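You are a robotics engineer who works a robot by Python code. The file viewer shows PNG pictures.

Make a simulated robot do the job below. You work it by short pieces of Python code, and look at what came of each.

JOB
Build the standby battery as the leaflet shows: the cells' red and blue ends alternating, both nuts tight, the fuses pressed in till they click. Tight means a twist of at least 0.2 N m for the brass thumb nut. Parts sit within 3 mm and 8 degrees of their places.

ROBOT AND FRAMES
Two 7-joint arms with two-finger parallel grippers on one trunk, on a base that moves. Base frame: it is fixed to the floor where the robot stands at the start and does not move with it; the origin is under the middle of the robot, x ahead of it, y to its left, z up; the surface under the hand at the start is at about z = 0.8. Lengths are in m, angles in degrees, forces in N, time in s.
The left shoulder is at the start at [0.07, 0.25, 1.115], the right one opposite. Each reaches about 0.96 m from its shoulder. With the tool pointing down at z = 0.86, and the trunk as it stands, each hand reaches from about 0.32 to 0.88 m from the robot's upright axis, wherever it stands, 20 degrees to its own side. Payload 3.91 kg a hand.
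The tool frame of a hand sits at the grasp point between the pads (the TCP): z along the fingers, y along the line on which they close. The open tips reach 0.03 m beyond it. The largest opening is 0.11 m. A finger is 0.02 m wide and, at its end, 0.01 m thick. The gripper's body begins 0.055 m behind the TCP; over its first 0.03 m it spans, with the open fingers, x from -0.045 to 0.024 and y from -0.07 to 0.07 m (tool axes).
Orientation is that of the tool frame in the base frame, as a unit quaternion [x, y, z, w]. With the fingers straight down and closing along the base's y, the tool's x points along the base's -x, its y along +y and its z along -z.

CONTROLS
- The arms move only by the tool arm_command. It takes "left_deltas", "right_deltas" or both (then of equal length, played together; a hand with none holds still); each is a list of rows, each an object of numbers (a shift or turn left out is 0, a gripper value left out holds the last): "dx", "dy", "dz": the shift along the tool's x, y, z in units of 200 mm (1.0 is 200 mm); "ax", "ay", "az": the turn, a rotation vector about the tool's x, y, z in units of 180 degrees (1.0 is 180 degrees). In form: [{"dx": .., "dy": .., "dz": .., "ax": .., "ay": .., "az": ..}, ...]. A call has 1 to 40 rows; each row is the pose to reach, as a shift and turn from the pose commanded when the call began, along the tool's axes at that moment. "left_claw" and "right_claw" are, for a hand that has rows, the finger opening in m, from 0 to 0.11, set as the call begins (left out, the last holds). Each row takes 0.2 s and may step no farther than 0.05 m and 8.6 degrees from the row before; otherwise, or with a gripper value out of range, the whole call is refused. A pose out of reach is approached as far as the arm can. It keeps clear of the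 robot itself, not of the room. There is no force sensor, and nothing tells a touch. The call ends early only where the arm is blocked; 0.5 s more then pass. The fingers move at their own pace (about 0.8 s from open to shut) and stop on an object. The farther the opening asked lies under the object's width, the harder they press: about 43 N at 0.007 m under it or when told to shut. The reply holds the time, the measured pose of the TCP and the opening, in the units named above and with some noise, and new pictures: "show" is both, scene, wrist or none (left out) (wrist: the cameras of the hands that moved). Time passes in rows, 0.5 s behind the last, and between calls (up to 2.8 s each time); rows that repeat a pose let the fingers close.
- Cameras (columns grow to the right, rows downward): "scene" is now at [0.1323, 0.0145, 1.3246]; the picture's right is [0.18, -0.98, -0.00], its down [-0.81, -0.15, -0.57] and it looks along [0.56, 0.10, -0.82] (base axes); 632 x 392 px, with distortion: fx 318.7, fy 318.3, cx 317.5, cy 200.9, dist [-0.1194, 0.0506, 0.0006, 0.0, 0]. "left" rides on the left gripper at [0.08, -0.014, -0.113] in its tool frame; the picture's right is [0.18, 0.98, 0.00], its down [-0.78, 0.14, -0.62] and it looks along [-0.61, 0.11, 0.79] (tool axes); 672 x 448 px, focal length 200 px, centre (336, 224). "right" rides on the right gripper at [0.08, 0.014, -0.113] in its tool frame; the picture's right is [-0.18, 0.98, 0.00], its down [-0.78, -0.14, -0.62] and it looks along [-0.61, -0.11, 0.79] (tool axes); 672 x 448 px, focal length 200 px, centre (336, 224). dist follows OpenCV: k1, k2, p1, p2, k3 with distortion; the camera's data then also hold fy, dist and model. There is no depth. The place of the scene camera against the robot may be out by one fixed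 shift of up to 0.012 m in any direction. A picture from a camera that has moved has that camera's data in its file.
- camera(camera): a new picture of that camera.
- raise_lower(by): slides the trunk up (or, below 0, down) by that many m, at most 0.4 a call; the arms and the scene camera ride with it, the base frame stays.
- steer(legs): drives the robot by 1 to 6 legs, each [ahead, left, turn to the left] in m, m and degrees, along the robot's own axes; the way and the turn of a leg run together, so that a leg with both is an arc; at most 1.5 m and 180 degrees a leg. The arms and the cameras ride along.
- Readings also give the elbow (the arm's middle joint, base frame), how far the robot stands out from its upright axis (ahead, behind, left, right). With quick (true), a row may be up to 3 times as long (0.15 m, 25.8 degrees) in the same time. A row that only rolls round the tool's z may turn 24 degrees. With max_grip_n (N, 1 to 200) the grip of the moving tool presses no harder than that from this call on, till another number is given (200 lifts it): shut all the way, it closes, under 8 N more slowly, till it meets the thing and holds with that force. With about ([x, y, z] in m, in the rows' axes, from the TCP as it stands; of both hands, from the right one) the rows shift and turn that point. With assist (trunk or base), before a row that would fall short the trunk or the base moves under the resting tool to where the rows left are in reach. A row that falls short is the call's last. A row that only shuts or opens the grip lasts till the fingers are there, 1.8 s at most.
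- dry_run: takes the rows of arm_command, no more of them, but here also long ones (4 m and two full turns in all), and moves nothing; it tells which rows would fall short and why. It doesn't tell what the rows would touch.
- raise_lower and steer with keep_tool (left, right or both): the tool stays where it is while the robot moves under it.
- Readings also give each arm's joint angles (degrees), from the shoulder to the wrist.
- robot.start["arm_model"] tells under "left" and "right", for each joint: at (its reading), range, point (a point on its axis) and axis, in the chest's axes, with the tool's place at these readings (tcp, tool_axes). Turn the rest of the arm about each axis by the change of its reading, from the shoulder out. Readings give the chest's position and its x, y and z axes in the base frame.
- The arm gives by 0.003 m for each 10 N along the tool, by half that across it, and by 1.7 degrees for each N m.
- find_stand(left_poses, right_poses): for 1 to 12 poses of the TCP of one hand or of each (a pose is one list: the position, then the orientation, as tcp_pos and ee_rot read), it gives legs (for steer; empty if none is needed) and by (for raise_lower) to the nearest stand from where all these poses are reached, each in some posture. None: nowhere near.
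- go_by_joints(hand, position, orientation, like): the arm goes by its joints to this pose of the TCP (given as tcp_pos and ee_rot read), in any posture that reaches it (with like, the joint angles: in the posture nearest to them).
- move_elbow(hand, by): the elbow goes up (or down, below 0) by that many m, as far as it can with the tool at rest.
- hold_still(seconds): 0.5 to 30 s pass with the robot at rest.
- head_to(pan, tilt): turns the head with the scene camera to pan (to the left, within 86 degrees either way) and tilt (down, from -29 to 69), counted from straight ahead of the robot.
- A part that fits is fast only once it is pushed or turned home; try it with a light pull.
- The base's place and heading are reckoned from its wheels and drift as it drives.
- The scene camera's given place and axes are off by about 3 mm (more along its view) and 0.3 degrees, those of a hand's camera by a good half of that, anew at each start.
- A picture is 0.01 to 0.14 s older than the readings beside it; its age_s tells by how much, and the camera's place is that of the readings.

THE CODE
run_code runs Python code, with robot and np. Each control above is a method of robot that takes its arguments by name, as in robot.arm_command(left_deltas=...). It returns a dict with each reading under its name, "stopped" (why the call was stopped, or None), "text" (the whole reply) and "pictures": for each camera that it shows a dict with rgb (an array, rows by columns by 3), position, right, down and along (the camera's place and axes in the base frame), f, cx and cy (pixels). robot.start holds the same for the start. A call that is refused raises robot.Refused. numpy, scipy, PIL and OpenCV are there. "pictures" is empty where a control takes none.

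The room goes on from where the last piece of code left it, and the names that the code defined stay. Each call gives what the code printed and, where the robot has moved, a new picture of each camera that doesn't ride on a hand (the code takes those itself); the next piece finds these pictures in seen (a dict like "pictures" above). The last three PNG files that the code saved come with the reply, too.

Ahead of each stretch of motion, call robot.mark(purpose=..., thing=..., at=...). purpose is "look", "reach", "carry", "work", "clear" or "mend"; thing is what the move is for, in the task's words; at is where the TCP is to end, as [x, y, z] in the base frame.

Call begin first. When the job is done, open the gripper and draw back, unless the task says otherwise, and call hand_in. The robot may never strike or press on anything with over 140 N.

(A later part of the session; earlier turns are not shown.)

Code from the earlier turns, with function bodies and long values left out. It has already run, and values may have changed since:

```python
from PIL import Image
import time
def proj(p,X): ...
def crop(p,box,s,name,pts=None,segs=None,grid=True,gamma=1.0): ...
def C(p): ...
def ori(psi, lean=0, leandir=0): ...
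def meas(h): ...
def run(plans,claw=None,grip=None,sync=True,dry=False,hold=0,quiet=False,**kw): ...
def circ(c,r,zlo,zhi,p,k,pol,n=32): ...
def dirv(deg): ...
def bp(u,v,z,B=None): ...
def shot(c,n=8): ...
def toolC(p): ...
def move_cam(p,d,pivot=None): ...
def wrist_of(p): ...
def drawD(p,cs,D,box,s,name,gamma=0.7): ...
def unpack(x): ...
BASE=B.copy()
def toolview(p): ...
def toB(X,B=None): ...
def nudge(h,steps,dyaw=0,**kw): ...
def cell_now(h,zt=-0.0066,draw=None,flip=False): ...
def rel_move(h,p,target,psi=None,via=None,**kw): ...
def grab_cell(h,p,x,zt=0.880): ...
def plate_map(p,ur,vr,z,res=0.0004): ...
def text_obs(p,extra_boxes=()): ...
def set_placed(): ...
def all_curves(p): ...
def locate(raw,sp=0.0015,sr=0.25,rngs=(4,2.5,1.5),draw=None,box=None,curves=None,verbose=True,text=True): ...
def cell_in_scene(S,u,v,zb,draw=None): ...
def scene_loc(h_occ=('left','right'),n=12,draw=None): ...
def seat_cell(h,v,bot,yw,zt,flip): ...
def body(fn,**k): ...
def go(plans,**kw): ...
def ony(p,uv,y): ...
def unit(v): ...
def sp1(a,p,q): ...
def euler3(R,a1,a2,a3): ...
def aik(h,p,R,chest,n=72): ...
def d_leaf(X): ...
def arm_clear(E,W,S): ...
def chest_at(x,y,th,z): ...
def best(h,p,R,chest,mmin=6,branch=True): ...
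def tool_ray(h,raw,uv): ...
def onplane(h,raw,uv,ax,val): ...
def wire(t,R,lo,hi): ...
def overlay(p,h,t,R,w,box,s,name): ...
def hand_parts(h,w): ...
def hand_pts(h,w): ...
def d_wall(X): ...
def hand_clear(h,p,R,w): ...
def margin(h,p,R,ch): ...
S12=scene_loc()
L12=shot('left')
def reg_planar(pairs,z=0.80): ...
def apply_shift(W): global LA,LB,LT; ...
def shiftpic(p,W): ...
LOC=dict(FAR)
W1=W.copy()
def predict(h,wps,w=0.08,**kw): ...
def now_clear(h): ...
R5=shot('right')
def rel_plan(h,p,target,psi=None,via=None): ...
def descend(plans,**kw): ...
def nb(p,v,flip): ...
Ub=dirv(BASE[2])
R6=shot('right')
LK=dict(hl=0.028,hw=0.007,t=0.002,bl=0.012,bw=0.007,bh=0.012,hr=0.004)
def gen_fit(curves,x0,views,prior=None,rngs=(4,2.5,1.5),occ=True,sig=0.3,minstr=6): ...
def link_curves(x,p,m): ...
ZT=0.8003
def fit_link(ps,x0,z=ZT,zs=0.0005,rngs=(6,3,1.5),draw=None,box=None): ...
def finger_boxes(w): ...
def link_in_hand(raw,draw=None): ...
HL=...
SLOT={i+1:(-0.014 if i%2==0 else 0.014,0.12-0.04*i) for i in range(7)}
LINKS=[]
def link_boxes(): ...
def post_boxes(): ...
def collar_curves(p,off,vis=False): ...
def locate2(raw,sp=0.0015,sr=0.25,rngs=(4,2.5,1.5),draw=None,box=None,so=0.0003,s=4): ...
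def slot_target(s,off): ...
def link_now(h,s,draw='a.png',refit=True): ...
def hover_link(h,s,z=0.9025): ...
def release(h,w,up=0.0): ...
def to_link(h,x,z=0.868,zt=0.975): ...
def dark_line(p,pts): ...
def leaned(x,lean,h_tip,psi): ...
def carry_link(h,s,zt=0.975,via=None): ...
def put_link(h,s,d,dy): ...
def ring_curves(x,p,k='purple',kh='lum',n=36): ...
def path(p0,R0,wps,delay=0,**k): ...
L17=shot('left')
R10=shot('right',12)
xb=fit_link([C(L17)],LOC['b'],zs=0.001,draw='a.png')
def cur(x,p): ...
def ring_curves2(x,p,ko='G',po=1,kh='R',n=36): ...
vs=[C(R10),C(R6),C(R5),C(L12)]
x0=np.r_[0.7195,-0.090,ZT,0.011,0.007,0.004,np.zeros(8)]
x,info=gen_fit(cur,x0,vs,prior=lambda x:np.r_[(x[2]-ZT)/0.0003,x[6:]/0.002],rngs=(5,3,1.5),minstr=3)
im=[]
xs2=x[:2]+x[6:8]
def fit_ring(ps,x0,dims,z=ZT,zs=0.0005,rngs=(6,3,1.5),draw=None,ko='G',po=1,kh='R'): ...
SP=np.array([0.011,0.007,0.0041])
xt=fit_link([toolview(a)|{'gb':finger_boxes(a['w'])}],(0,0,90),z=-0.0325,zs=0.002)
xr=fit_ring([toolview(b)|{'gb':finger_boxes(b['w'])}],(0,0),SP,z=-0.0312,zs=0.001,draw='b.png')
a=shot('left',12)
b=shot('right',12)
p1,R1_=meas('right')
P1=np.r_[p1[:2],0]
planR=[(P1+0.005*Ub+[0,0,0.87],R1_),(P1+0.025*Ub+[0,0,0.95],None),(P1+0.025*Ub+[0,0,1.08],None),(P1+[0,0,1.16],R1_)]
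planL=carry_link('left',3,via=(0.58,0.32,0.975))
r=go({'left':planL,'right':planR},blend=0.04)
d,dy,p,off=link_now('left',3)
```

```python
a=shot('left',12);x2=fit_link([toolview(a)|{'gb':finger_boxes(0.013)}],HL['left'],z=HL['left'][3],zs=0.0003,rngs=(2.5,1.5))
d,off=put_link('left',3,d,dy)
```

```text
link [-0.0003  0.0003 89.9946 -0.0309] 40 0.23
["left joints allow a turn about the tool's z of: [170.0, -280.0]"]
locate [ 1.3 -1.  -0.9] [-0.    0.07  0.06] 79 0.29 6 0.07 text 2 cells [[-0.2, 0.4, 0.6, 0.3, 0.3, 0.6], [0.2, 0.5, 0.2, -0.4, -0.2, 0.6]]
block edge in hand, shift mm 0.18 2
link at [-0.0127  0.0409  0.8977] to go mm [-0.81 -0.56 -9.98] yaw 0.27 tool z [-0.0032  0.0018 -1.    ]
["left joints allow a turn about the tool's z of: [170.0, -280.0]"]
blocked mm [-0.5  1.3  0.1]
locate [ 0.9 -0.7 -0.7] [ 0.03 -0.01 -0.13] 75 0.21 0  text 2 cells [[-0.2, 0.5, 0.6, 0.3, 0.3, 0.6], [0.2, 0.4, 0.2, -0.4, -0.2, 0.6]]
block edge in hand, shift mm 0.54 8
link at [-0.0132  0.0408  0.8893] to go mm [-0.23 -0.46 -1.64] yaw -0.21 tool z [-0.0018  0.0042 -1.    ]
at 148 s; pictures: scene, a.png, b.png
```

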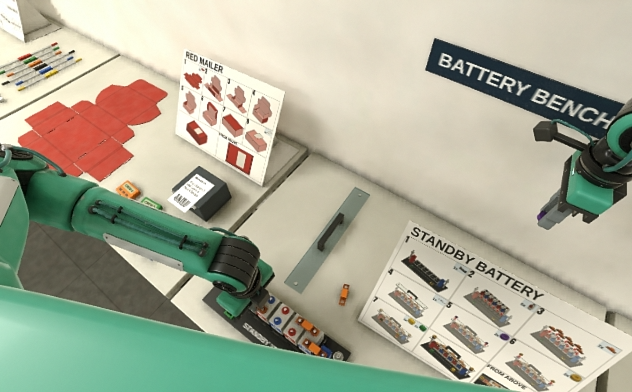

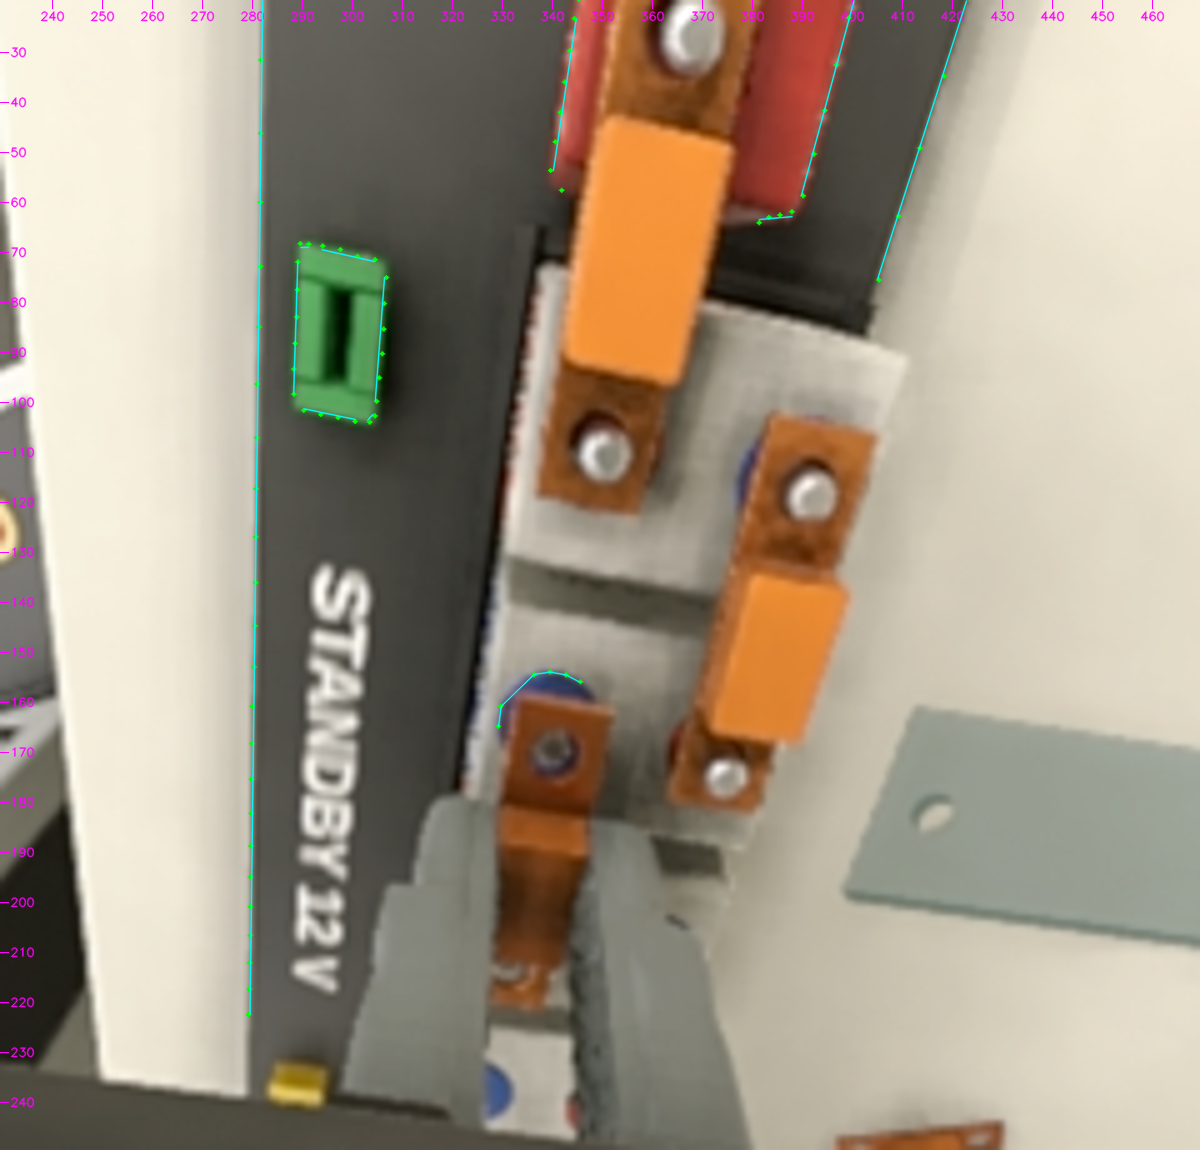

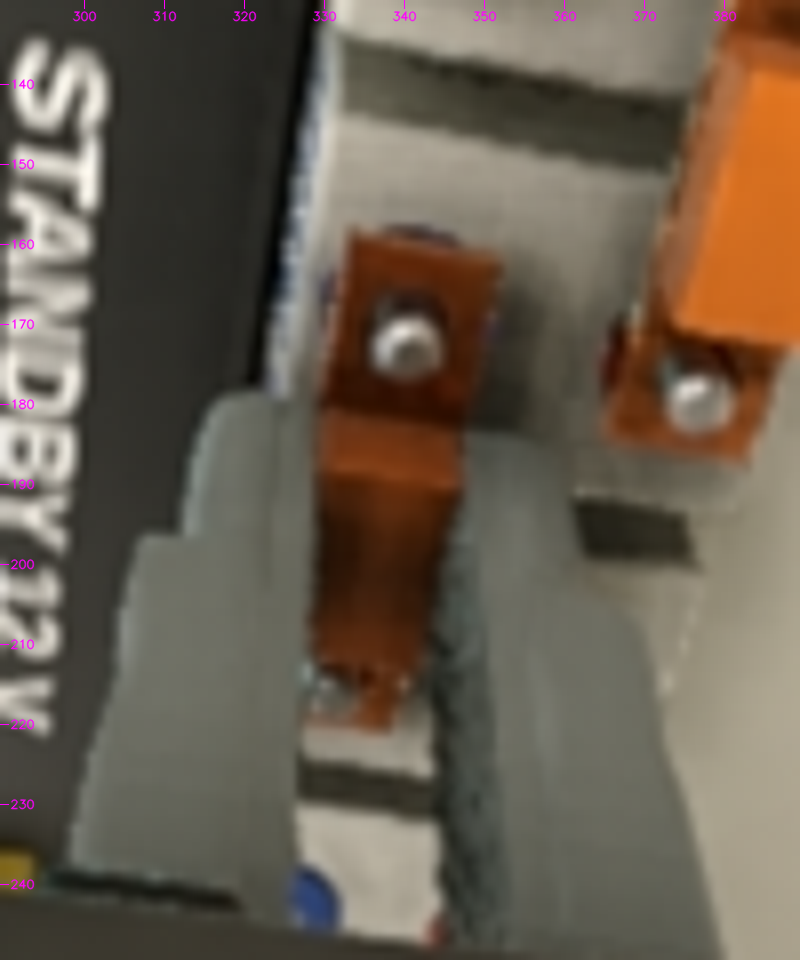

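```python
xa=LOC['a']
def leaned2(x,lean,h_tip,psi,side):
    R=ori(psi,lean,psi+side);tip=np.array([x[0],x[1],ZT+h_tip]);return tip-R.apply([0,0,0.03]),R
for lean in (0,6,10):
    t,R=leaned2(xa,lean,0.0045,xa[2],-90);print(lean,[hand_clear('left',t-R.apply([0,0,s]),R,0.03)[0] for s in (0,.035,.08,.14)])
ta,Ra=leaned2(xa,10,0.0048,xa[2],-90);up=-Ra.apply([0,0,1])
robot.mark(purpose='clear',thing='fifth link',at=list(meas('left')[0]+[0,0,0.05]))
release('left',0.021);LINKS.append(3)
p0,R=meas('left')
planL=[((p0[0],p0[1],0.975),R),((0.51,0.29,0.97),ori(-35,5,-90)),(ta+up*0.085+[0,0.008,0],Ra),(ta+up*0.035,None)]
cl=[hand_clear('left',a_,b_,.03)[0] for a_,b_ in path(*meas('left'),planL)];print(cl);assert min(cl)>18
robot.mark(purpose='reach',thing='sixth link',at=list(ta))
r=go({'left':planL},blend=0.04);now_clear('left')
L18=shot('left');xa=fit_link([C(L18)],LOC['a'],zs=0.001,draw='a.png')
crop(L18,(0,0,672,448),2,'b.png')
```

```text
0 [8, 14, 24, 49]
6 [18, 27, 41, 63]
10 [25, 37, 52, 73]
["left joints allow a turn about the tool's z of: [170.0, -280.0]"]
[233, 236, 232, 224, 215, 205, 195, 181, 167, 152, 137, 123, 108, 95, 82, 72, 60, 43, 37]
left [0.553, 0.2145, 0.8671] yaw 9.21 z [ 0.0278 -0.1717 -0.9848] w 0.0209 q [43.7, 24.5, -87.9, 103.0, 47.6, -73.4, 73.9] elb [0.3808, 0.5728, 1.1131]
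t 152.8 base [0.1644, 0.1035, 15.5] chest [0.1704, 0.1009, 1.382]
  err mm [ 1.18  0.23 -2.01] deg [-0.01 -0.   -0.17] 19 rows
["left joints allow a turn about the tool's z of: [280.0, -150.0]"]
left arm 98 hand (36, 313)
link [0.553  0.2025 9.482  0.8003] 61 0.11
at 153 s; pictures: scene, a.png, b.png
```

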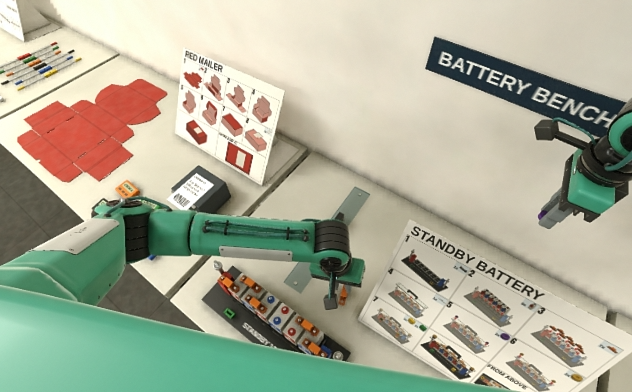

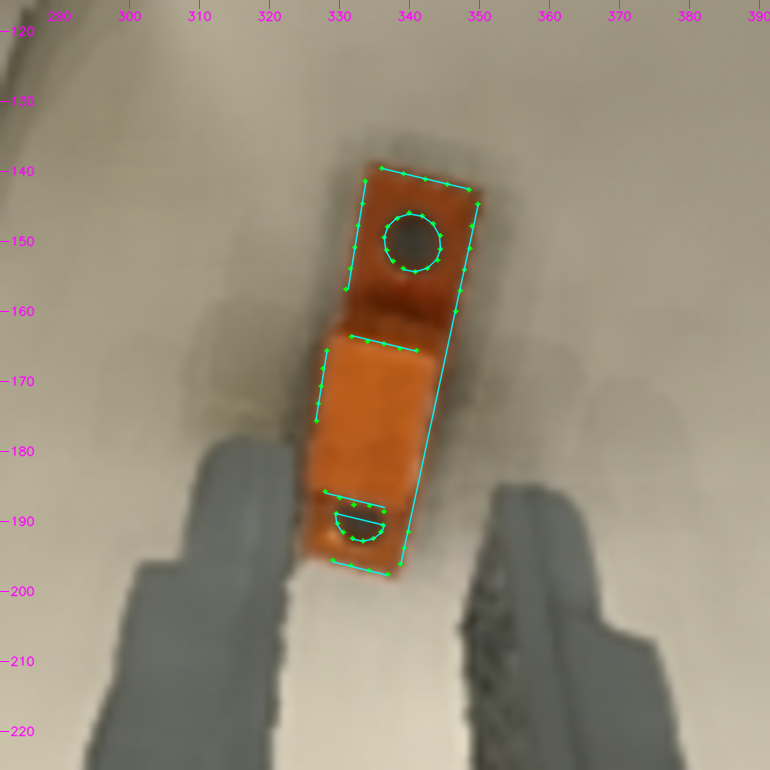

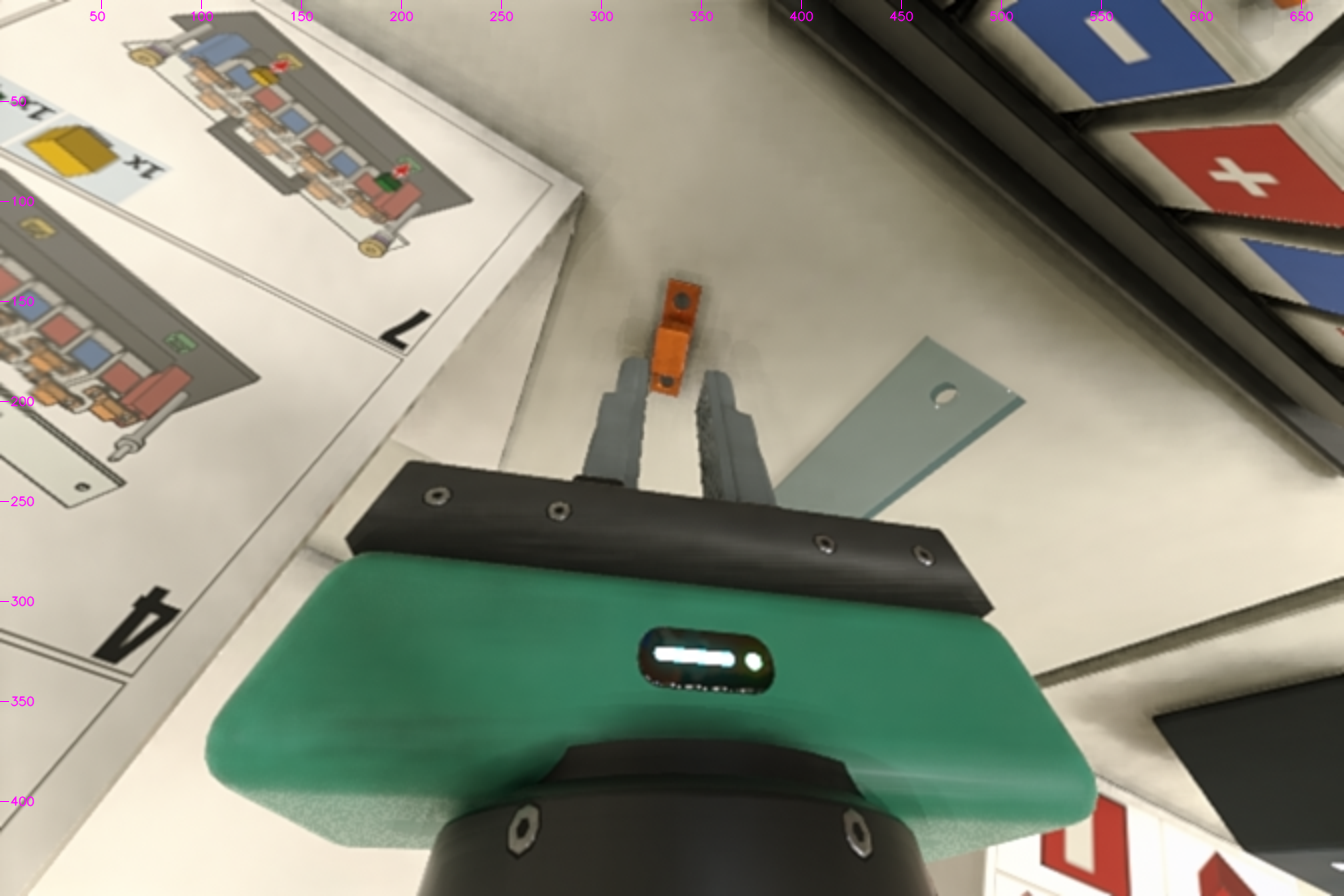

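```python
ta,_=leaned2(xa,10,0.0048,xa[2],-90);ta=ta+0.0006*dirv(xa[2]-90)
descend({'left':rel_plan('left',C(L18),ta,xa[2],0.45)},claw={'left':0.028},step=0.014)
b=shot('left');x2=fit_link([C(b)],xa,zs=0.001);tb,Rb=toolC(C(b));cc=Rb.inv().apply(np.r_[x2[:2],x2[3]+0.008]-tb);print('block centre in tool',cc)
assert np.abs(cc[:2]).max()<0.004
r=run({'left':[]},claw={'left':0.008},sync=False,quiet=True);print(r['left_width'])
robot.mark(purpose='carry',thing='sixth link',at=list(bp(0.014,0,0.92)))
a=shot('left',12);HL['left']=fit_link([toolview(a)|{'gb':finger_boxes(0.013)}],(0,cc[0],90),z=-cc[2]-0.007,zs=0.001,draw='c.png')
p0,R=meas('left');hv=hover_link('left',4)
planL=[(p0+up*0.06,R),((0.52,0.28,0.97),ori(-30,4,-90)),((hv[0],hv[1],0.975),ori(BASE[2]-90)),(hv,None)]
cl=[hand_clear('left',a_,b_,.02)[0] for a_,b_ in path(*meas('left'),planL)];assert min(cl)>18
r=go({'left':planL},blend=0.04)
a=shot('left',12);x2=fit_link([toolview(a)|{'gb':finger_boxes(0.013)}],HL['left'],z=HL['left'][3],zs=0.0003,rngs=(2.5,1.5))
d,dy,p,off=link_now('left',4)
```

```text
left [0.5514, 0.2051, 0.8366] yaw 9.21 z [ 0.0275 -0.1677 -0.9854] w 0.028 q [42.4, 22.8, -89.6, 98.8, 46.1, -70.4, 73.4] elb [0.3773, 0.5612, 1.1044]
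t 153.8 base [0.1644, 0.1035, 15.5] chest [0.1711, 0.1016, 1.3811]
  err mm [ 1.2  -1.63  0.22] deg [ 0.21  0.02 -0.4 ] 4 rows
["left joints allow a turn about the tool's z of: [280.0, -150.0]"]
link [0.5513 0.2012 9.3592 0.7991] 63 0.17
block centre in tool [0.0003 0.0001 0.0278]
["left joints allow a turn about the tool's z of: [280.0, -150.0]"]
0.013
link [-0.0002  0.0001 90.139  -0.0344] 47 0.13
left [0.4384, 0.3183, 0.9344] yaw -99.24 z [-0.0041  0.0018 -1.    ] w 0.013 q [63.8, 39.6, -111.9, 128.5, 48.8, -75.2, -16.0] elb [0.3771, 0.6682, 1.2344]
t 159.2 base [0.1644, 0.1035, 15.5] chest [0.1715, 0.1023, 1.3803]
  err mm [ 0.05  0.8  -2.5 ] deg [0.1  0.24 0.39] 19 rows
["left joints allow a turn about the tool's z of: [180.0, -280.0]"]
link [-0.0005  0.0009 89.8958 -0.033 ] 49 0.18
locate [0.3 0.6 0.4] [ 0.01 -0.07  0.06] 60 0.13 11 0.05 text 4 cells [[-0.2, 0.5, 0.7, 0.3, 0.3, 0.6], [0.2, 0.4, 0.4, -0.5, -0.2, 0.6]]
block edge in hand, shift mm 0.44 2
link at [0.0139 0.0012 0.9011] to go mm [  0.63  -1.33 -13.35] yaw -1.19 tool z [-0.0011  0.0006 -1.    ]
at 159 s; pictures: scene, c.png, a.png
```

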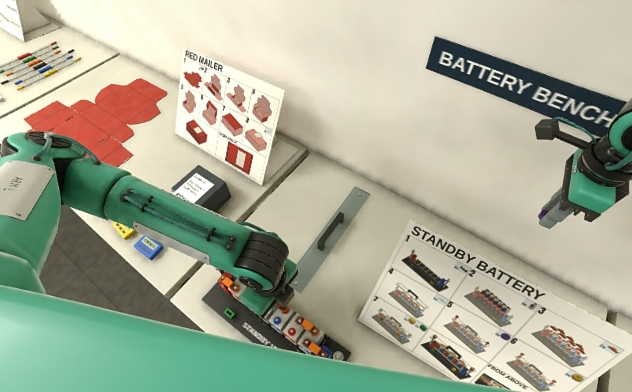

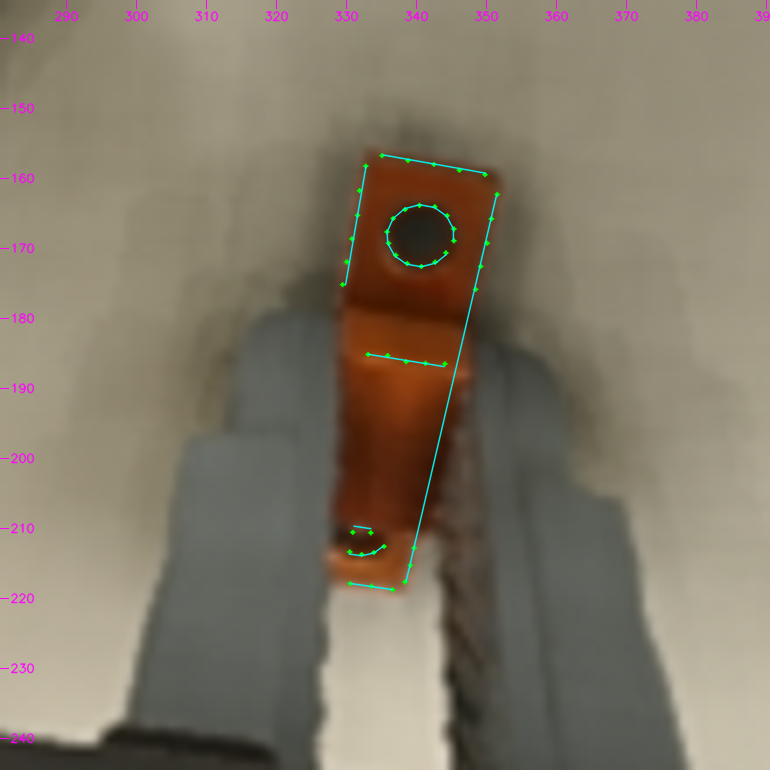

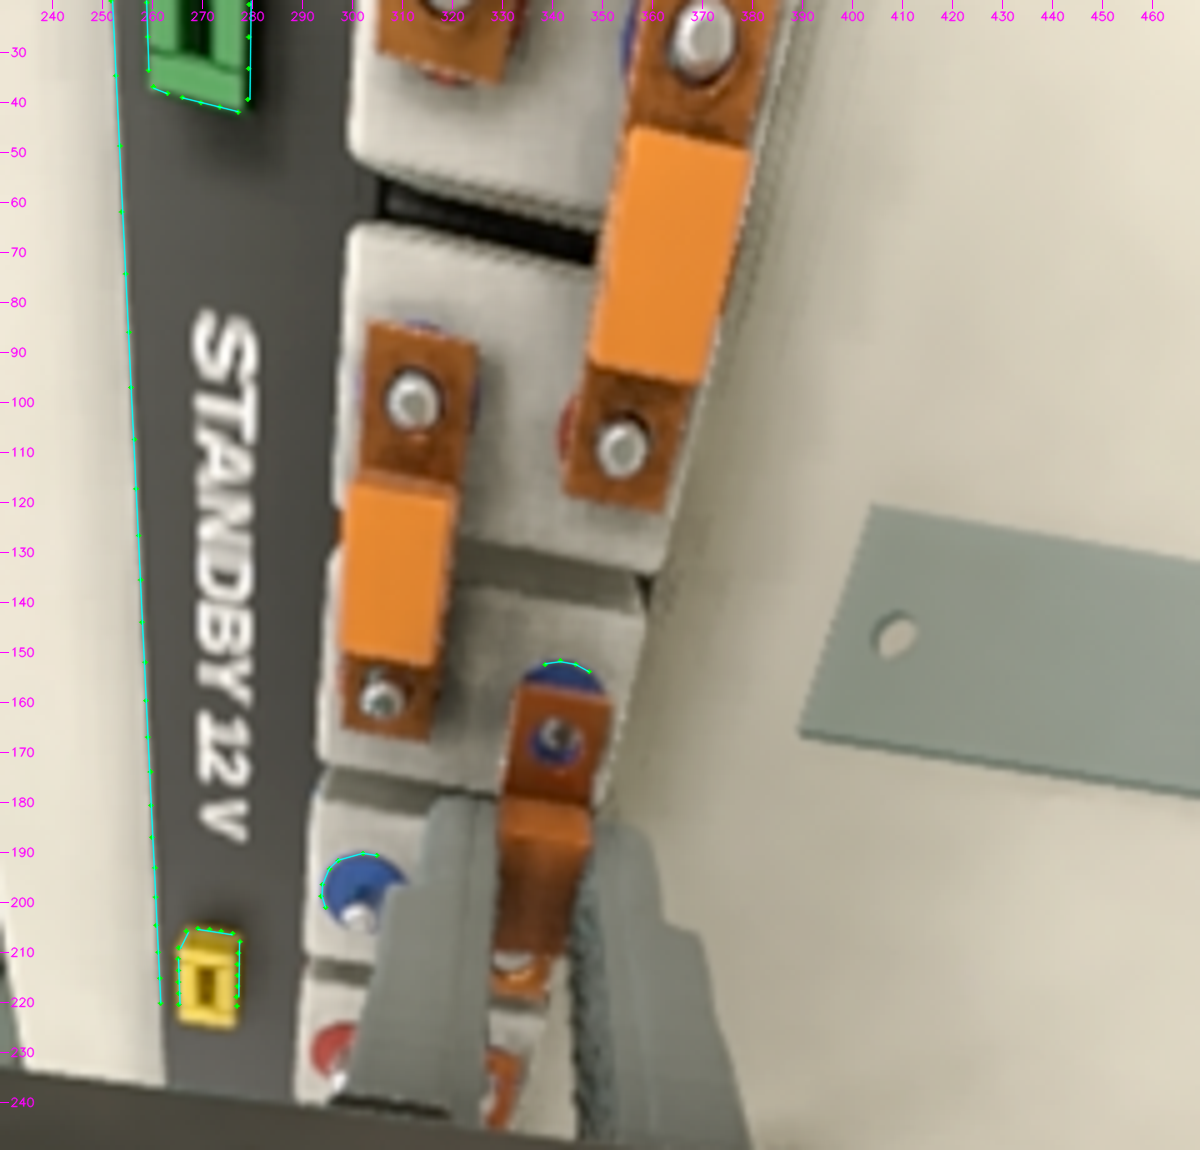

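```python
HL['left']=np.array([-0.0003,0.0005,90.0,-0.0337]);d[1]-=0.0004;d[2]-=0.0007
d,off=put_link('left',4,d,dy+0.1)
P3=lambda n,z:np.r_[LOC[n][:2],z]
T2={'eL':('left',P3('e',.833),-32),'eLh':('left',P3('e',.97),-32),'lk5':('left',bp(-.014,-.04,.97),-99),'cov':('left',P3('cov',.86),-8),'covp':('left',bp(0,0,1.0),-99),'sp1L':('left',P3('sp1',.832),-99),'sp1Lh':('left',P3('sp1',.95),-99),'stLL':('left',bp(0,.168,.98),-99),
 'stRR':('right',bp(0,-.168,.98),-99),'stLR':('right',bp(0,.168,.95),-99),'stLRh':('right',bp(0,.168,1.01),-99),'n1':('right',P3('n1',.833),-60),'n1h':('right',P3('n1',.98),-60),'n2':('right',P3('n2',.833),-10),'fy':('right',P3('fy',.85),-9),'fyh':('right',P3('fy',.95),-9),'fgh':('right',P3('fg',.95),-9),'sy':('right',bp(-.06,-.1,.86),-9),'sg':('right',bp(-.06,.1,.86),-9),
 'n1L':('left',P3('n1',.833),-99),'fgL':('left',P3('fg',.85),-9)}
for st in [(0.0,0.0,0,1.38),(0.0,0.08,0,1.38),(0.03,0.10,15,1.38),(0.03,0.10,25,1.38),(0.03,0.15,15,1.38),(0.03,0.15,25,1.38),(0.06,0.2,10,1.38),(0.0,0.2,0,1.38),(0.03,0.10,15,1.30),(0.0,0.0,-20,1.38)]:
    ch=chest_at(*st);s=''
    for n,(h,p_,ps_) in T2.items():
        m_,q4=margin(h,p_,ori(ps_),ch);s+=' %s:%d(%d)'%(n,m_,q4)
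    print(st,s)
```

```text
["left joints allow a turn about the tool's z of: [180.0, -280.0]"]
locate [0.4 0.4 1. ] [ 0.07 -0.19  0.21] 58 0.17 11 0.06 text 4 cells [[-0.2, 0.5, 0.7, 0.4, 0.3, 0.6], [0.2, 0.4, 0.4, -0.4, -0.2, 0.6]]
block edge in hand, shift mm 0.18 3
link at [0.0143 0.0002 0.8993] to go mm [  0.23  -0.26 -11.64] yaw 0.21 tool z [ 0.0024  0.0033 -1.    ]
["left joints allow a turn about the tool's z of: [180.0, -280.0]"]
blocked mm [-1.1 -0.1  2.2]
locate [ 0.7  1.  -1. ] [ 0.01 -0.01  0.17] 51 0.15 5 0.07 text 4 cells [[-0.2, 0.5, 0.6, 0.2, 0.3, 0.6], [0.2, 0.4, 0.2, -0.4, -0.2, 0.6]]
block edge in hand, shift mm 0.08 8
link at [ 0.0136 -0.0002  0.8904] to go mm [ 0.79  0.04 -2.73] yaw 0.17 tool z [ 0.0042  0.0022 -1.    ]
(0.0, 0.0, 0, 1.38)  eL:32(88) eLh:32(103) lk5:42(123) cov:51(52) covp:43(122) sp1L:37(110) sp1Lh:34(125) stLL:51(105) stRR:20(92) stLR:-1(0) stLRh:-1(0) n1:34(109) n1h:45(126) n2:52(76) fy:30(114) fyh:37(127) fgh:39(123) sy:9(71) sg:-1(0) n1L:-10(36) fgL:23(86)
(0.0, 0.08, 0, 1.38)  eL:20(77) eLh:22(92) lk5:41(123) cov:46(53) covp:39(123) sp1L:35(102) sp1Lh:31(116) stLL:48(112) stRR:31(103) stLR:-1(0) stLRh:-1(0) n1:39(105) n1h:49(122) n2:56(72) fy:30(115) fyh:37(128) fgh:38(126) sy:21(86) sg:-14(31) n1L:-1(0) fgL:12(72)
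(0.03, 0.1, 15, 1.38)  eL:5(66) eLh:5(83) lk5:40(116) cov:23(38) covp:39(116) sp1L:24(95) sp1Lh:20(109) stLL:43(107) stRR:37(120) stLR:0(49) stLRh:2(56) n1:30(112) n1h:42(129) n2:61(85) fy:18(124) fyh:26(137) fgh:26(137) sy:33(101) sg:8(62) n1L:-1(0) fgL:-2(61)
(0.03, 0.1, 25, 1.38)  eL:-2(59) eLh:-2(76) lk5:39(109) cov:-1(0) covp:38(109) sp1L:19(91) sp1Lh:15(105) stLL:42(99) stRR:38(126) stLR:14(62) stLRh:15(68) n1:9(112) n1h:33(130) n2:62(89) fy:14(126) fyh:14(140) fgh:20(141) sy:33(107) sg:19(71) n1L:-1(0) fgL:-9(54)
(0.03, 0.15, 15, 1.38)  eL:-2(56) eLh:-1(73) lk5:38(114) cov:18(35) covp:39(115) sp1L:18(89) sp1Lh:14(102) stLL:43(109) stRR:37(125) stLR:10(64) stLRh:11(69) n1:27(107) n1h:38(124) n2:65(80) fy:21(122) fyh:27(135) fgh:27(137) sy:32(107) sg:16(73) n1L:-1(0) fgL:-11(47)
(0.03, 0.15, 25, 1.38)  eL:-10(47) eLh:-9(67) lk5:35(107) cov:-1(0) covp:38(108) sp1L:12(84) sp1Lh:9(98) stLL:42(101) stRR:37(131) stLR:22(74) stLRh:23(79) n1:16(107) n1h:31(124) n2:61(83) fy:10(123) fyh:18(137) fgh:17(139) sy:30(113) sg:26(82) n1L:-1(0) fgL:-19(38)
(0.06, 0.2, 10, 1.38)  eL:-5(52) eLh:-4(71) lk5:35(119) cov:26(52) covp:37(121) sp1L:14(86) sp1Lh:11(100) stLL:40(119) stRR:35(130) stLR:11(74) stLRh:12(79) n1:36(104) n1h:38(121) n2:66(77) fy:23(120) fyh:30(133) fgh:28(136) sy:29(112) sg:18(82) n1L:-1(0) fgL:-16(40)
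(0.0, 0.2, 0, 1.38)  eL:1(52) eLh:4(70) lk5:39(117) cov:33(47) covp:39(119) sp1L:19(86) sp1Lh:18(100) stLL:44(116) stRR:37(116) stLR:0(55) stLRh:0(61) n1:52(95) n1h:43(112) n2:58(59) fy:36(111) fyh:43(123) fgh:40(125) sy:35(102) sg:9(68) n1L:-1(0) fgL:-9(40)
(0.03, 0.1, 15, 1.3)  eL:6(77) eLh:4(88) lk5:37(122) cov:29(52) covp:38(122) sp1L:22(105) sp1Lh:17(116) stLL:39(113) stRR:36(126) stLR:2(57) stLRh:3(61) n1:35(122) n1h:32(136) n2:59(95) fy:24(135) fyh:-1(0) fgh:-1(0) sy:33(110) sg:10(72) n1L:-1(0) fgL:-2(71)
(0.0, 0.0, -20, 1.38)  eL:43(102) eLh:39(117) lk5:50(133) cov:58(73) covp:50(132) sp1L:39(119) sp1Lh:32(135) stLL:41(112) stRR:1(78) stLR:-1(0) stLRh:-1(0) n1:41(97) n1h:42(113) n2:39(54) fy:36(102) fyh:38(114) fgh:37(110) sy:-7(56) sg:-1(0) n1L:13(61) fgL:40(99)
at 161 s; pictures: scene, a.png, b.png
```

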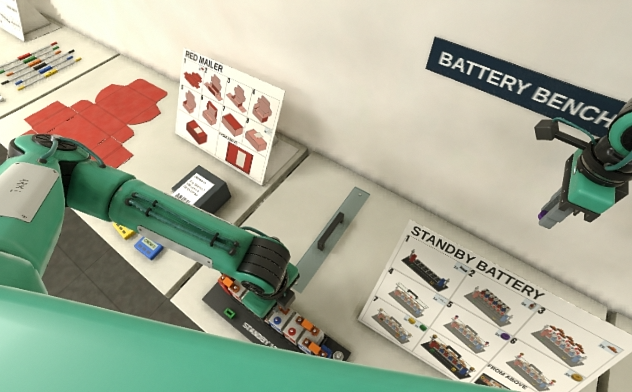

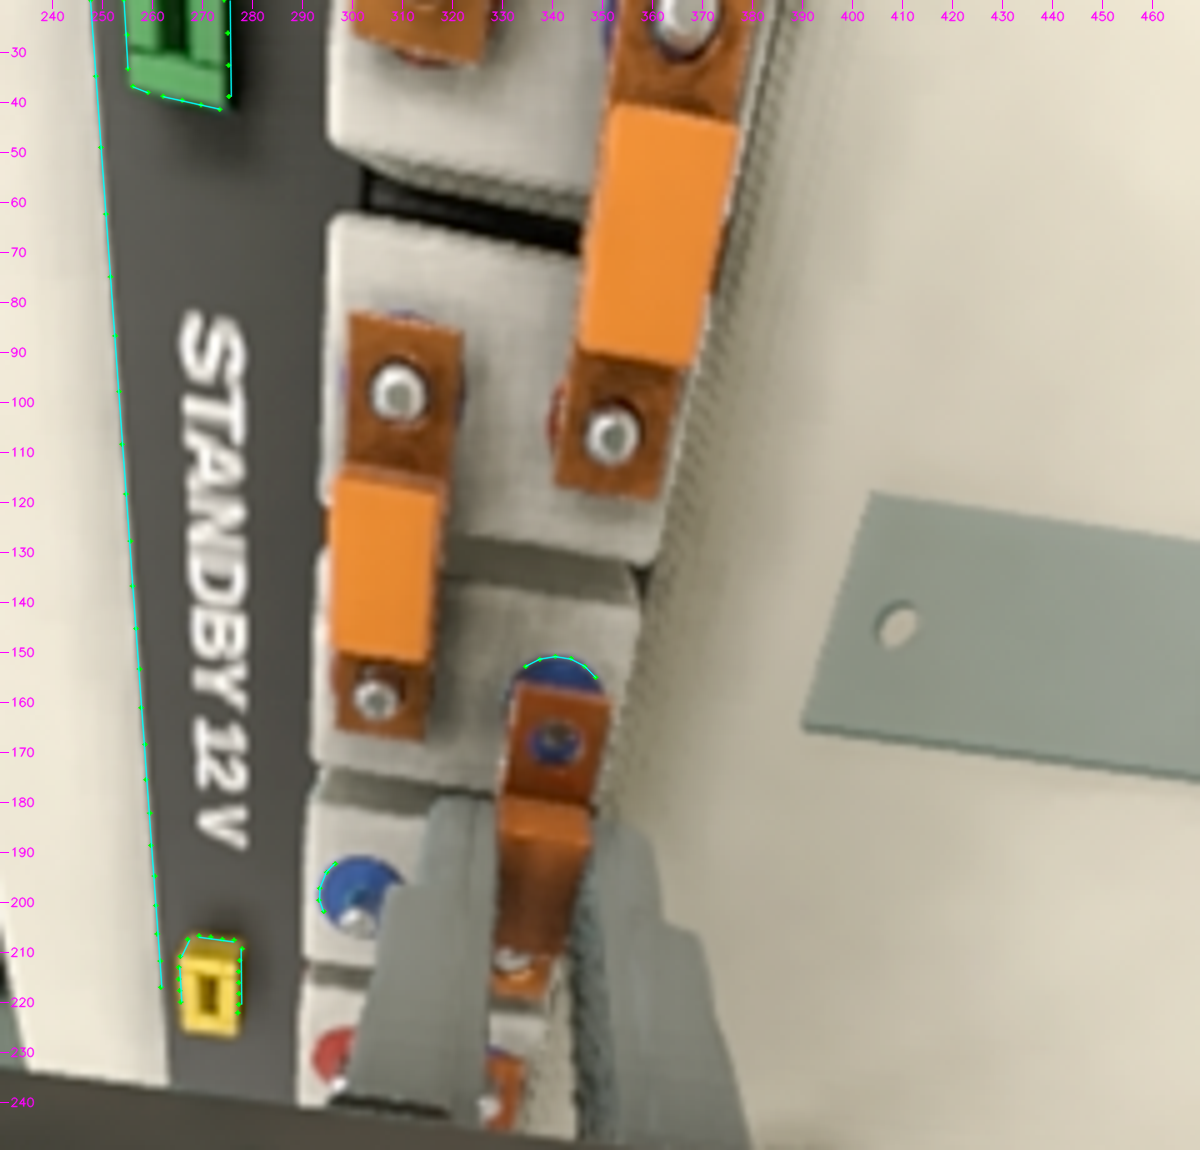

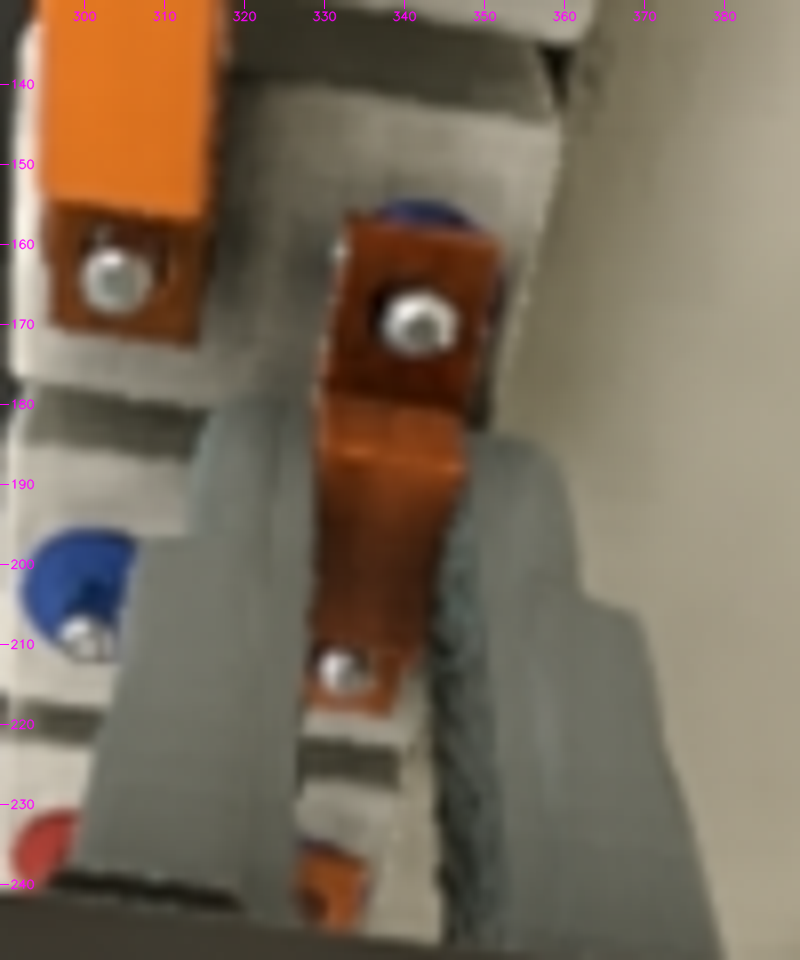

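```python
keysT=['eL','eLh','lk5','cov','covp','sp1L','sp1Lh','stLL','stRR','stLR','stLRh','n1','n1h','n2','fy','fyh','fgh','sy','sg']
res_=[]
t0=time.time()
for x_ in (0.0,0.03,0.06,0.09):
  for y_ in (0.02,0.06,0.10,0.14,0.18):
    for th in (5,12,19,26,33):
      for z_ in (1.32,1.38,1.45):
        ch=chest_at(x_,y_,th,z_);w_=[]
        for n in ['stLR','eL']+keysT:
            h,p_,ps_=T2[n];m_,q4=margin(h,p_,ori(ps_),ch);w_.append((min(m_,144-q4,q4-15),n))
            if w_[-1][0]<2: break
        res_.append((min(w_),(x_,y_,th,z_),sorted(set(w_))[:4]))
res_.sort(reverse=True)
for a_ in res_[:8]: print(a_[1],[(round(m_),n) for m_,n in a_[2]])
print(time.time()-t0)
Q=lambda p_,R_:list(map(float,p_))+list(map(float,R_.as_quat()))
print(robot.find_stand(left_poses=[Q(T2[n][1],ori(T2[n][2])) for n in keysT if T2[n][0]=='left'],right_poses=[Q(T2[n][1],ori(T2[n][2])) for n in keysT if T2[n][0]=='right'])['text'])
```

```text
(0.09, 0.1, 19, 1.45) [(4, 'stLR'), (4, 'eL'), (5, 'fy'), (6, 'eLh')]
(0.06, 0.14, 12, 1.38) [(3, 'eLh'), (3, 'eL'), (5, 'stLR'), (5, 'fgh')]
(0.09, 0.18, 5, 1.38) [(3, 'eLh'), (3, 'eL'), (3, 'stLR'), (3, 'stLRh')]
(0.09, 0.14, 12, 1.45) [(3, 'eL'), (3, 'stLR'), (4, 'stLRh'), (5, 'eLh')]
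(0.03, 0.18, 5, 1.32) [(2, 'eLh'), (3, 'eL'), (4, 'stLR'), (4, 'stLRh')]
(0.06, 0.18, 5, 1.38) [(2, 'eL'), (3, 'eLh'), (3, 'stLR'), (4, 'stLRh')]
(0.03, 0.1, 19, 1.38) [(2, 'eL'), (2, 'eLh'), (5, 'fgh'), (5, 'fyh')]
(0.06, 0.1, 19, 1.45) [(2, 'eL'), (4, 'stLR'), (4, 'eLh'), (6, 'stLRh')]
5.446280002593994
legs: None
by: None
at 161 s; pictures: scene
```

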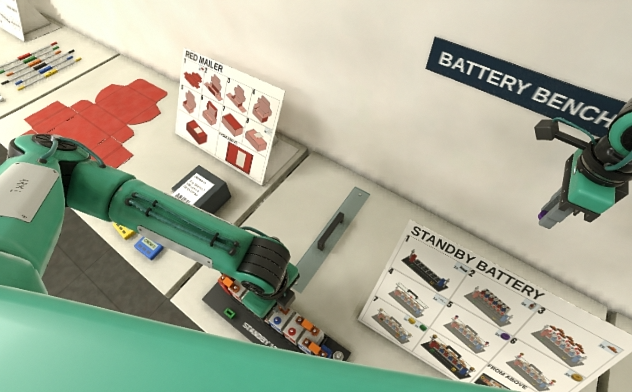

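```python
robot.mark(purpose='clear',thing='sixth link',at=list(meas('left')[0]+[0,0,0.09]))
release('left',0.021,up=0.0005);LINKS.append(4)
p0,R=meas('left')
r=go({'left':[((p0[0],p0[1],0.96),R),((p0[0]+0.02,p0[1]-0.03,1.01),ori(-85))]})
L19=shot('left',12);crop(L19,(200,0,500,260),5,'a.png',gamma=0.8)
Sold=scene_loc(h_occ=('left',))
robot.mark(purpose='reach',thing='seventh link',at=[LOC['e'][0],LOC['e'][1],0.833])
r=body('steer',legs=[[-0.150,-0.021,-13.5]])
```

```text
["left joints allow a turn about the tool's z of: [180.0, -280.0]"]
left [0.4554, 0.2865, 1.0099] yaw -85.06 z [ 0.0015 -0.0014 -1.    ] w 0.0211 q [68.0, 35.2, -103.7, 132.9, 58.6, -83.8, 1.3] elb [0.4145, 0.6489, 1.2507]
t 163.2 base [0.1644, 0.1035, 15.5] chest [0.1717, 0.1026, 1.3828]
  err mm [-1.5  0.9 -0.1] deg [-0.08 -0.08 -0.06] 5 rows
["left joints allow a turn about the tool's z of: [200.0, -190.0]"]
locate [ 0.3  0.5 -0.5] [-0.05  0.02 -0.03] 89 med 0.21 text [(0.0, 0.0), (-0.3, -0.3), (-0.1, -0.1)]
left [0.3416, 0.1689, 1.0102] yaw -99.01 z [ 0.  0. -1.] w 0.0211 q [68.0, 35.2, -103.7, 133.0, 58.5, -83.9, 1.3] elb [0.3885, 0.5307, 1.2486]
right [0.5034, -0.2595, 1.1618] yaw -108.96 z [ 0.0033  0.0023 -1.    ] w 0.02 q [101.3, 67.5, -108.1, 121.2, -90.4, 81.0, -16.4] elb [0.2711, -0.5428, 1.4118]
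t 165.0 base [0.0177, 0.059, 1.6] chest [0.0196, 0.0586, 1.3825]
at 165 s; pictures: scene, a.png
```

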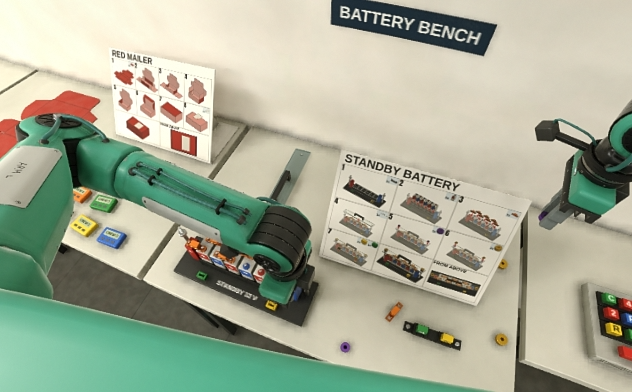

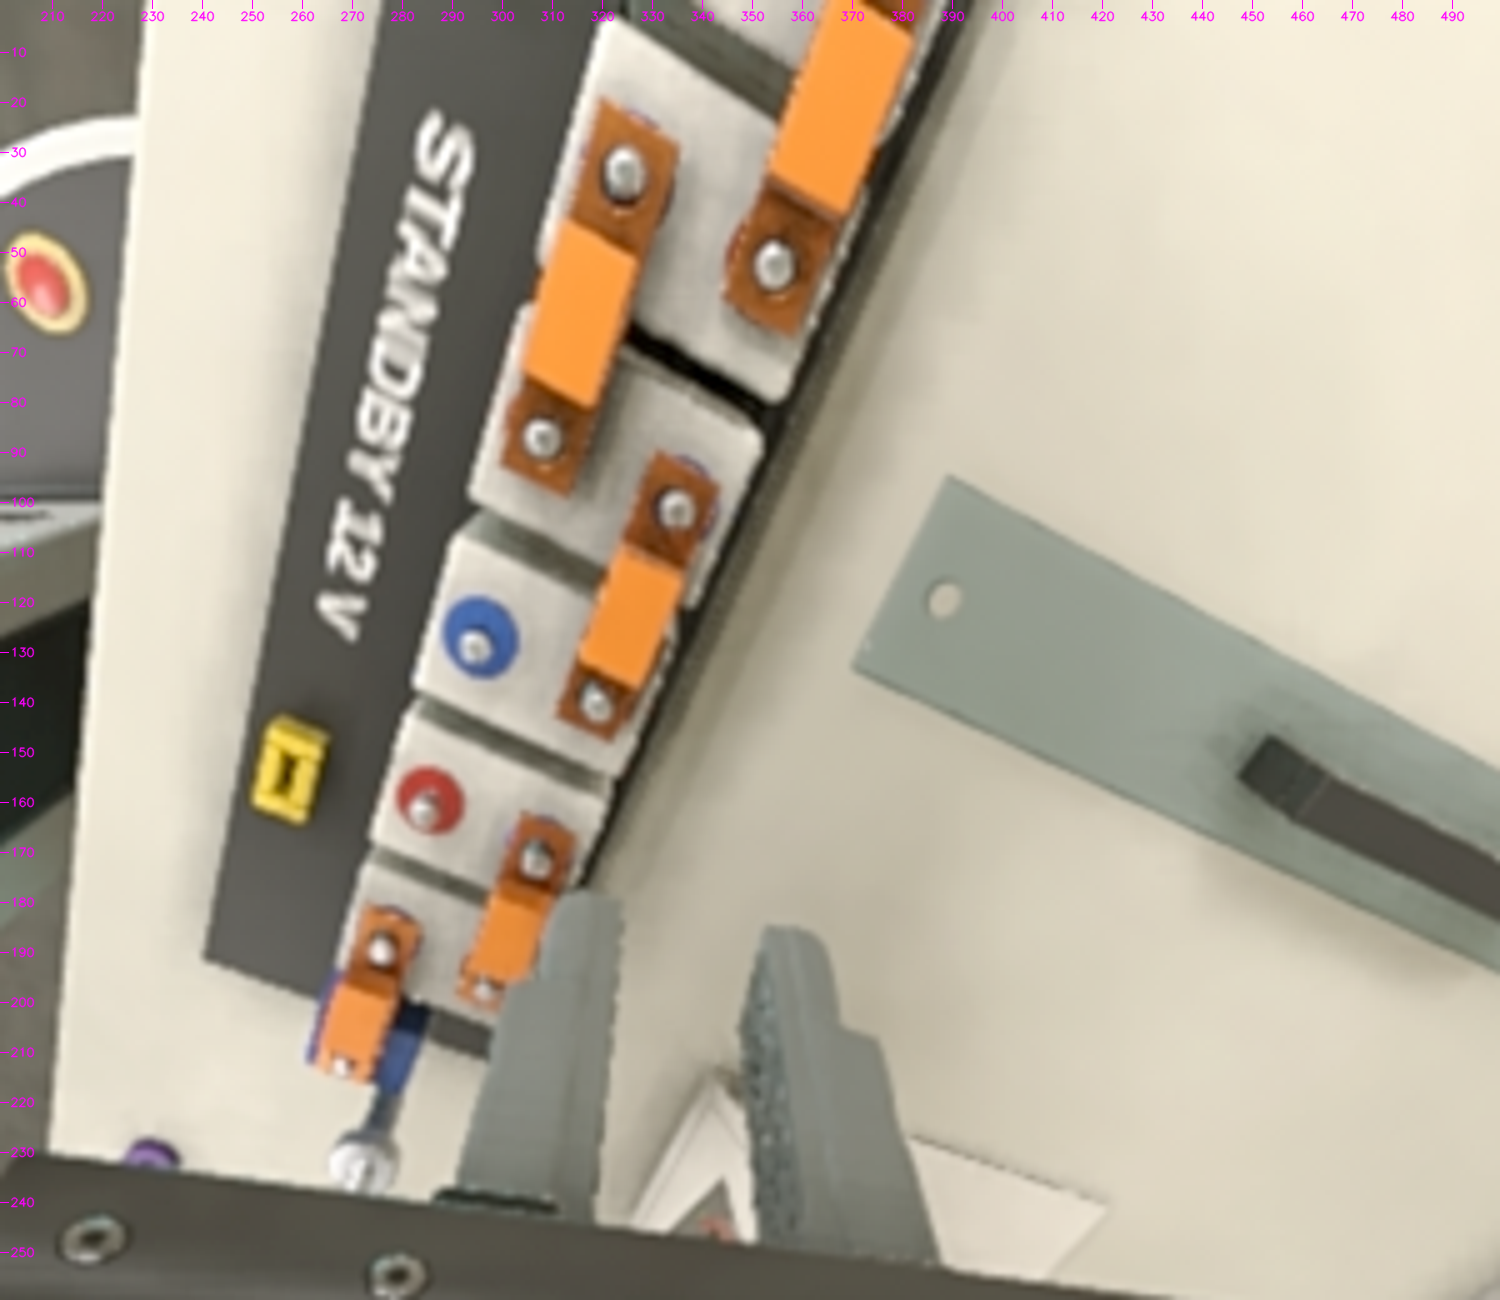

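```python
p,off=locate2(L19)
for s in (2,3,4,6,7):
    c=bp(*SLOT[s],0)
    cv=lambda x,q:[k for k in link_curves(x,q,LK) if k[0]!='h']
    x,info=gen_fit(cv,[c[0],c[1],BASE[2]+90,0.888],[p],prior=lambda x:np.r_[(x[:2]-c[:2])/0.0006,(x[3]-0.888)/0.005],rngs=(3,1.5));print(s,toB([x[0],x[1],x[3]]),round(x[2]-BASE[2]-90,1),info['n'],info['med'])
S14=shot('scene',12);L20=shot('left',12)
So=shiftpic(S12,W1)
W2=reg_planar([(So,C(S14),[LOC['e'][:2],LOC['sp1'][:2],LOC['n1'][:2],(0.369,-0.102),(0.351,-0.22),(0.857,0.28)],0.804),(So,C(S14),[bp(-0.06,0.1,0)[:2],bp(-0.06,-0.03,0)[:2],bp(-0.07,0.18,0)[:2],bp(-0.07,-0.18,0)[:2]],0.813)])
apply_shift(W2);print(BASE)
Sl=scene_loc(h_occ=('left',));p,off=locate2(L20,sp=0.002,draw='a.png',box=(230,0,500,250))
xe=fit_link([Sl],LOC['e'],draw='b.png')
```

```text
locate [ 0.6  1.  -1.7] [-0.03 -0.04  0.08] 82 0.2 37 0.06 text 4 cells [[-0.2, 0.5, 0.6, 0.2, 0.4, 0.6], [0.2, 0.4, 0.2, -0.2, -0.2, 0.6]]
2 [0.0144 0.0809 0.8937] 1.6 33 0.24
3 [-0.0134  0.0402  0.8904] 0.9 49 0.16
4 [0.0137 0.0001 0.8905] -0.2 48 0.26
6 [ 0.0144 -0.0799  0.8896] 0.1 19 0.13
7 [-0.0138 -0.1197  0.8894] -0.7 41 0.1
[ 0.3997 -0.0655] [-2.  2.] 0.97
[0.2922 0.039 ] [-2.5  1.5] 0.99
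[ 0.3786 -0.3254] [-2.   1.5] 0.99
(0.369, -0.102) [-2.  2.] 0.99
(0.351, -0.22) [-2.5  1.5] 0.97
(0.857, 0.28) [-2.   1.5] 0.94
[0.382  0.4286] [-3.  1.] 0.99
[0.3602 0.3004] [-2.5  2. ] 0.97
[0.3855 0.5091] [-3.  2.] 1.0
[0.3252 0.1542] [-2.5  3. ] 1.0
[-0.0023  0.0015] 0.0339439129613578 [-0.3 -0.2  0.1  0.2 -0.1  0.3 -0.3 -0.3  0.3  0.2 -0.5  0.5  0.4  0.8 -0.  -0.3  0.4 -0.2  0.1 -1.3]
[ 0.4218  0.3217 -9.6046]
locate [ 0.5 -1.   2.1] [ 0.01  0.05 -0.01] 63 med 0.21 text [(-0.0, 0.1), (-0.5, -0.2)]
locate [-0.   1.5 -1.8] [-0.24 -0.09  0.14] 83 0.23 20 0.08 text 0 cells [[-0.2, 0.5, 0.6, 0.3, 0.4, 0.6], [0.2, 0.4, 0.2, -0.4, -0.3, 0.6]]
link [  0.3961  -0.0651 -31.8915   0.8004] 72 0.31
at 165 s; pictures: a.png, b.png
```

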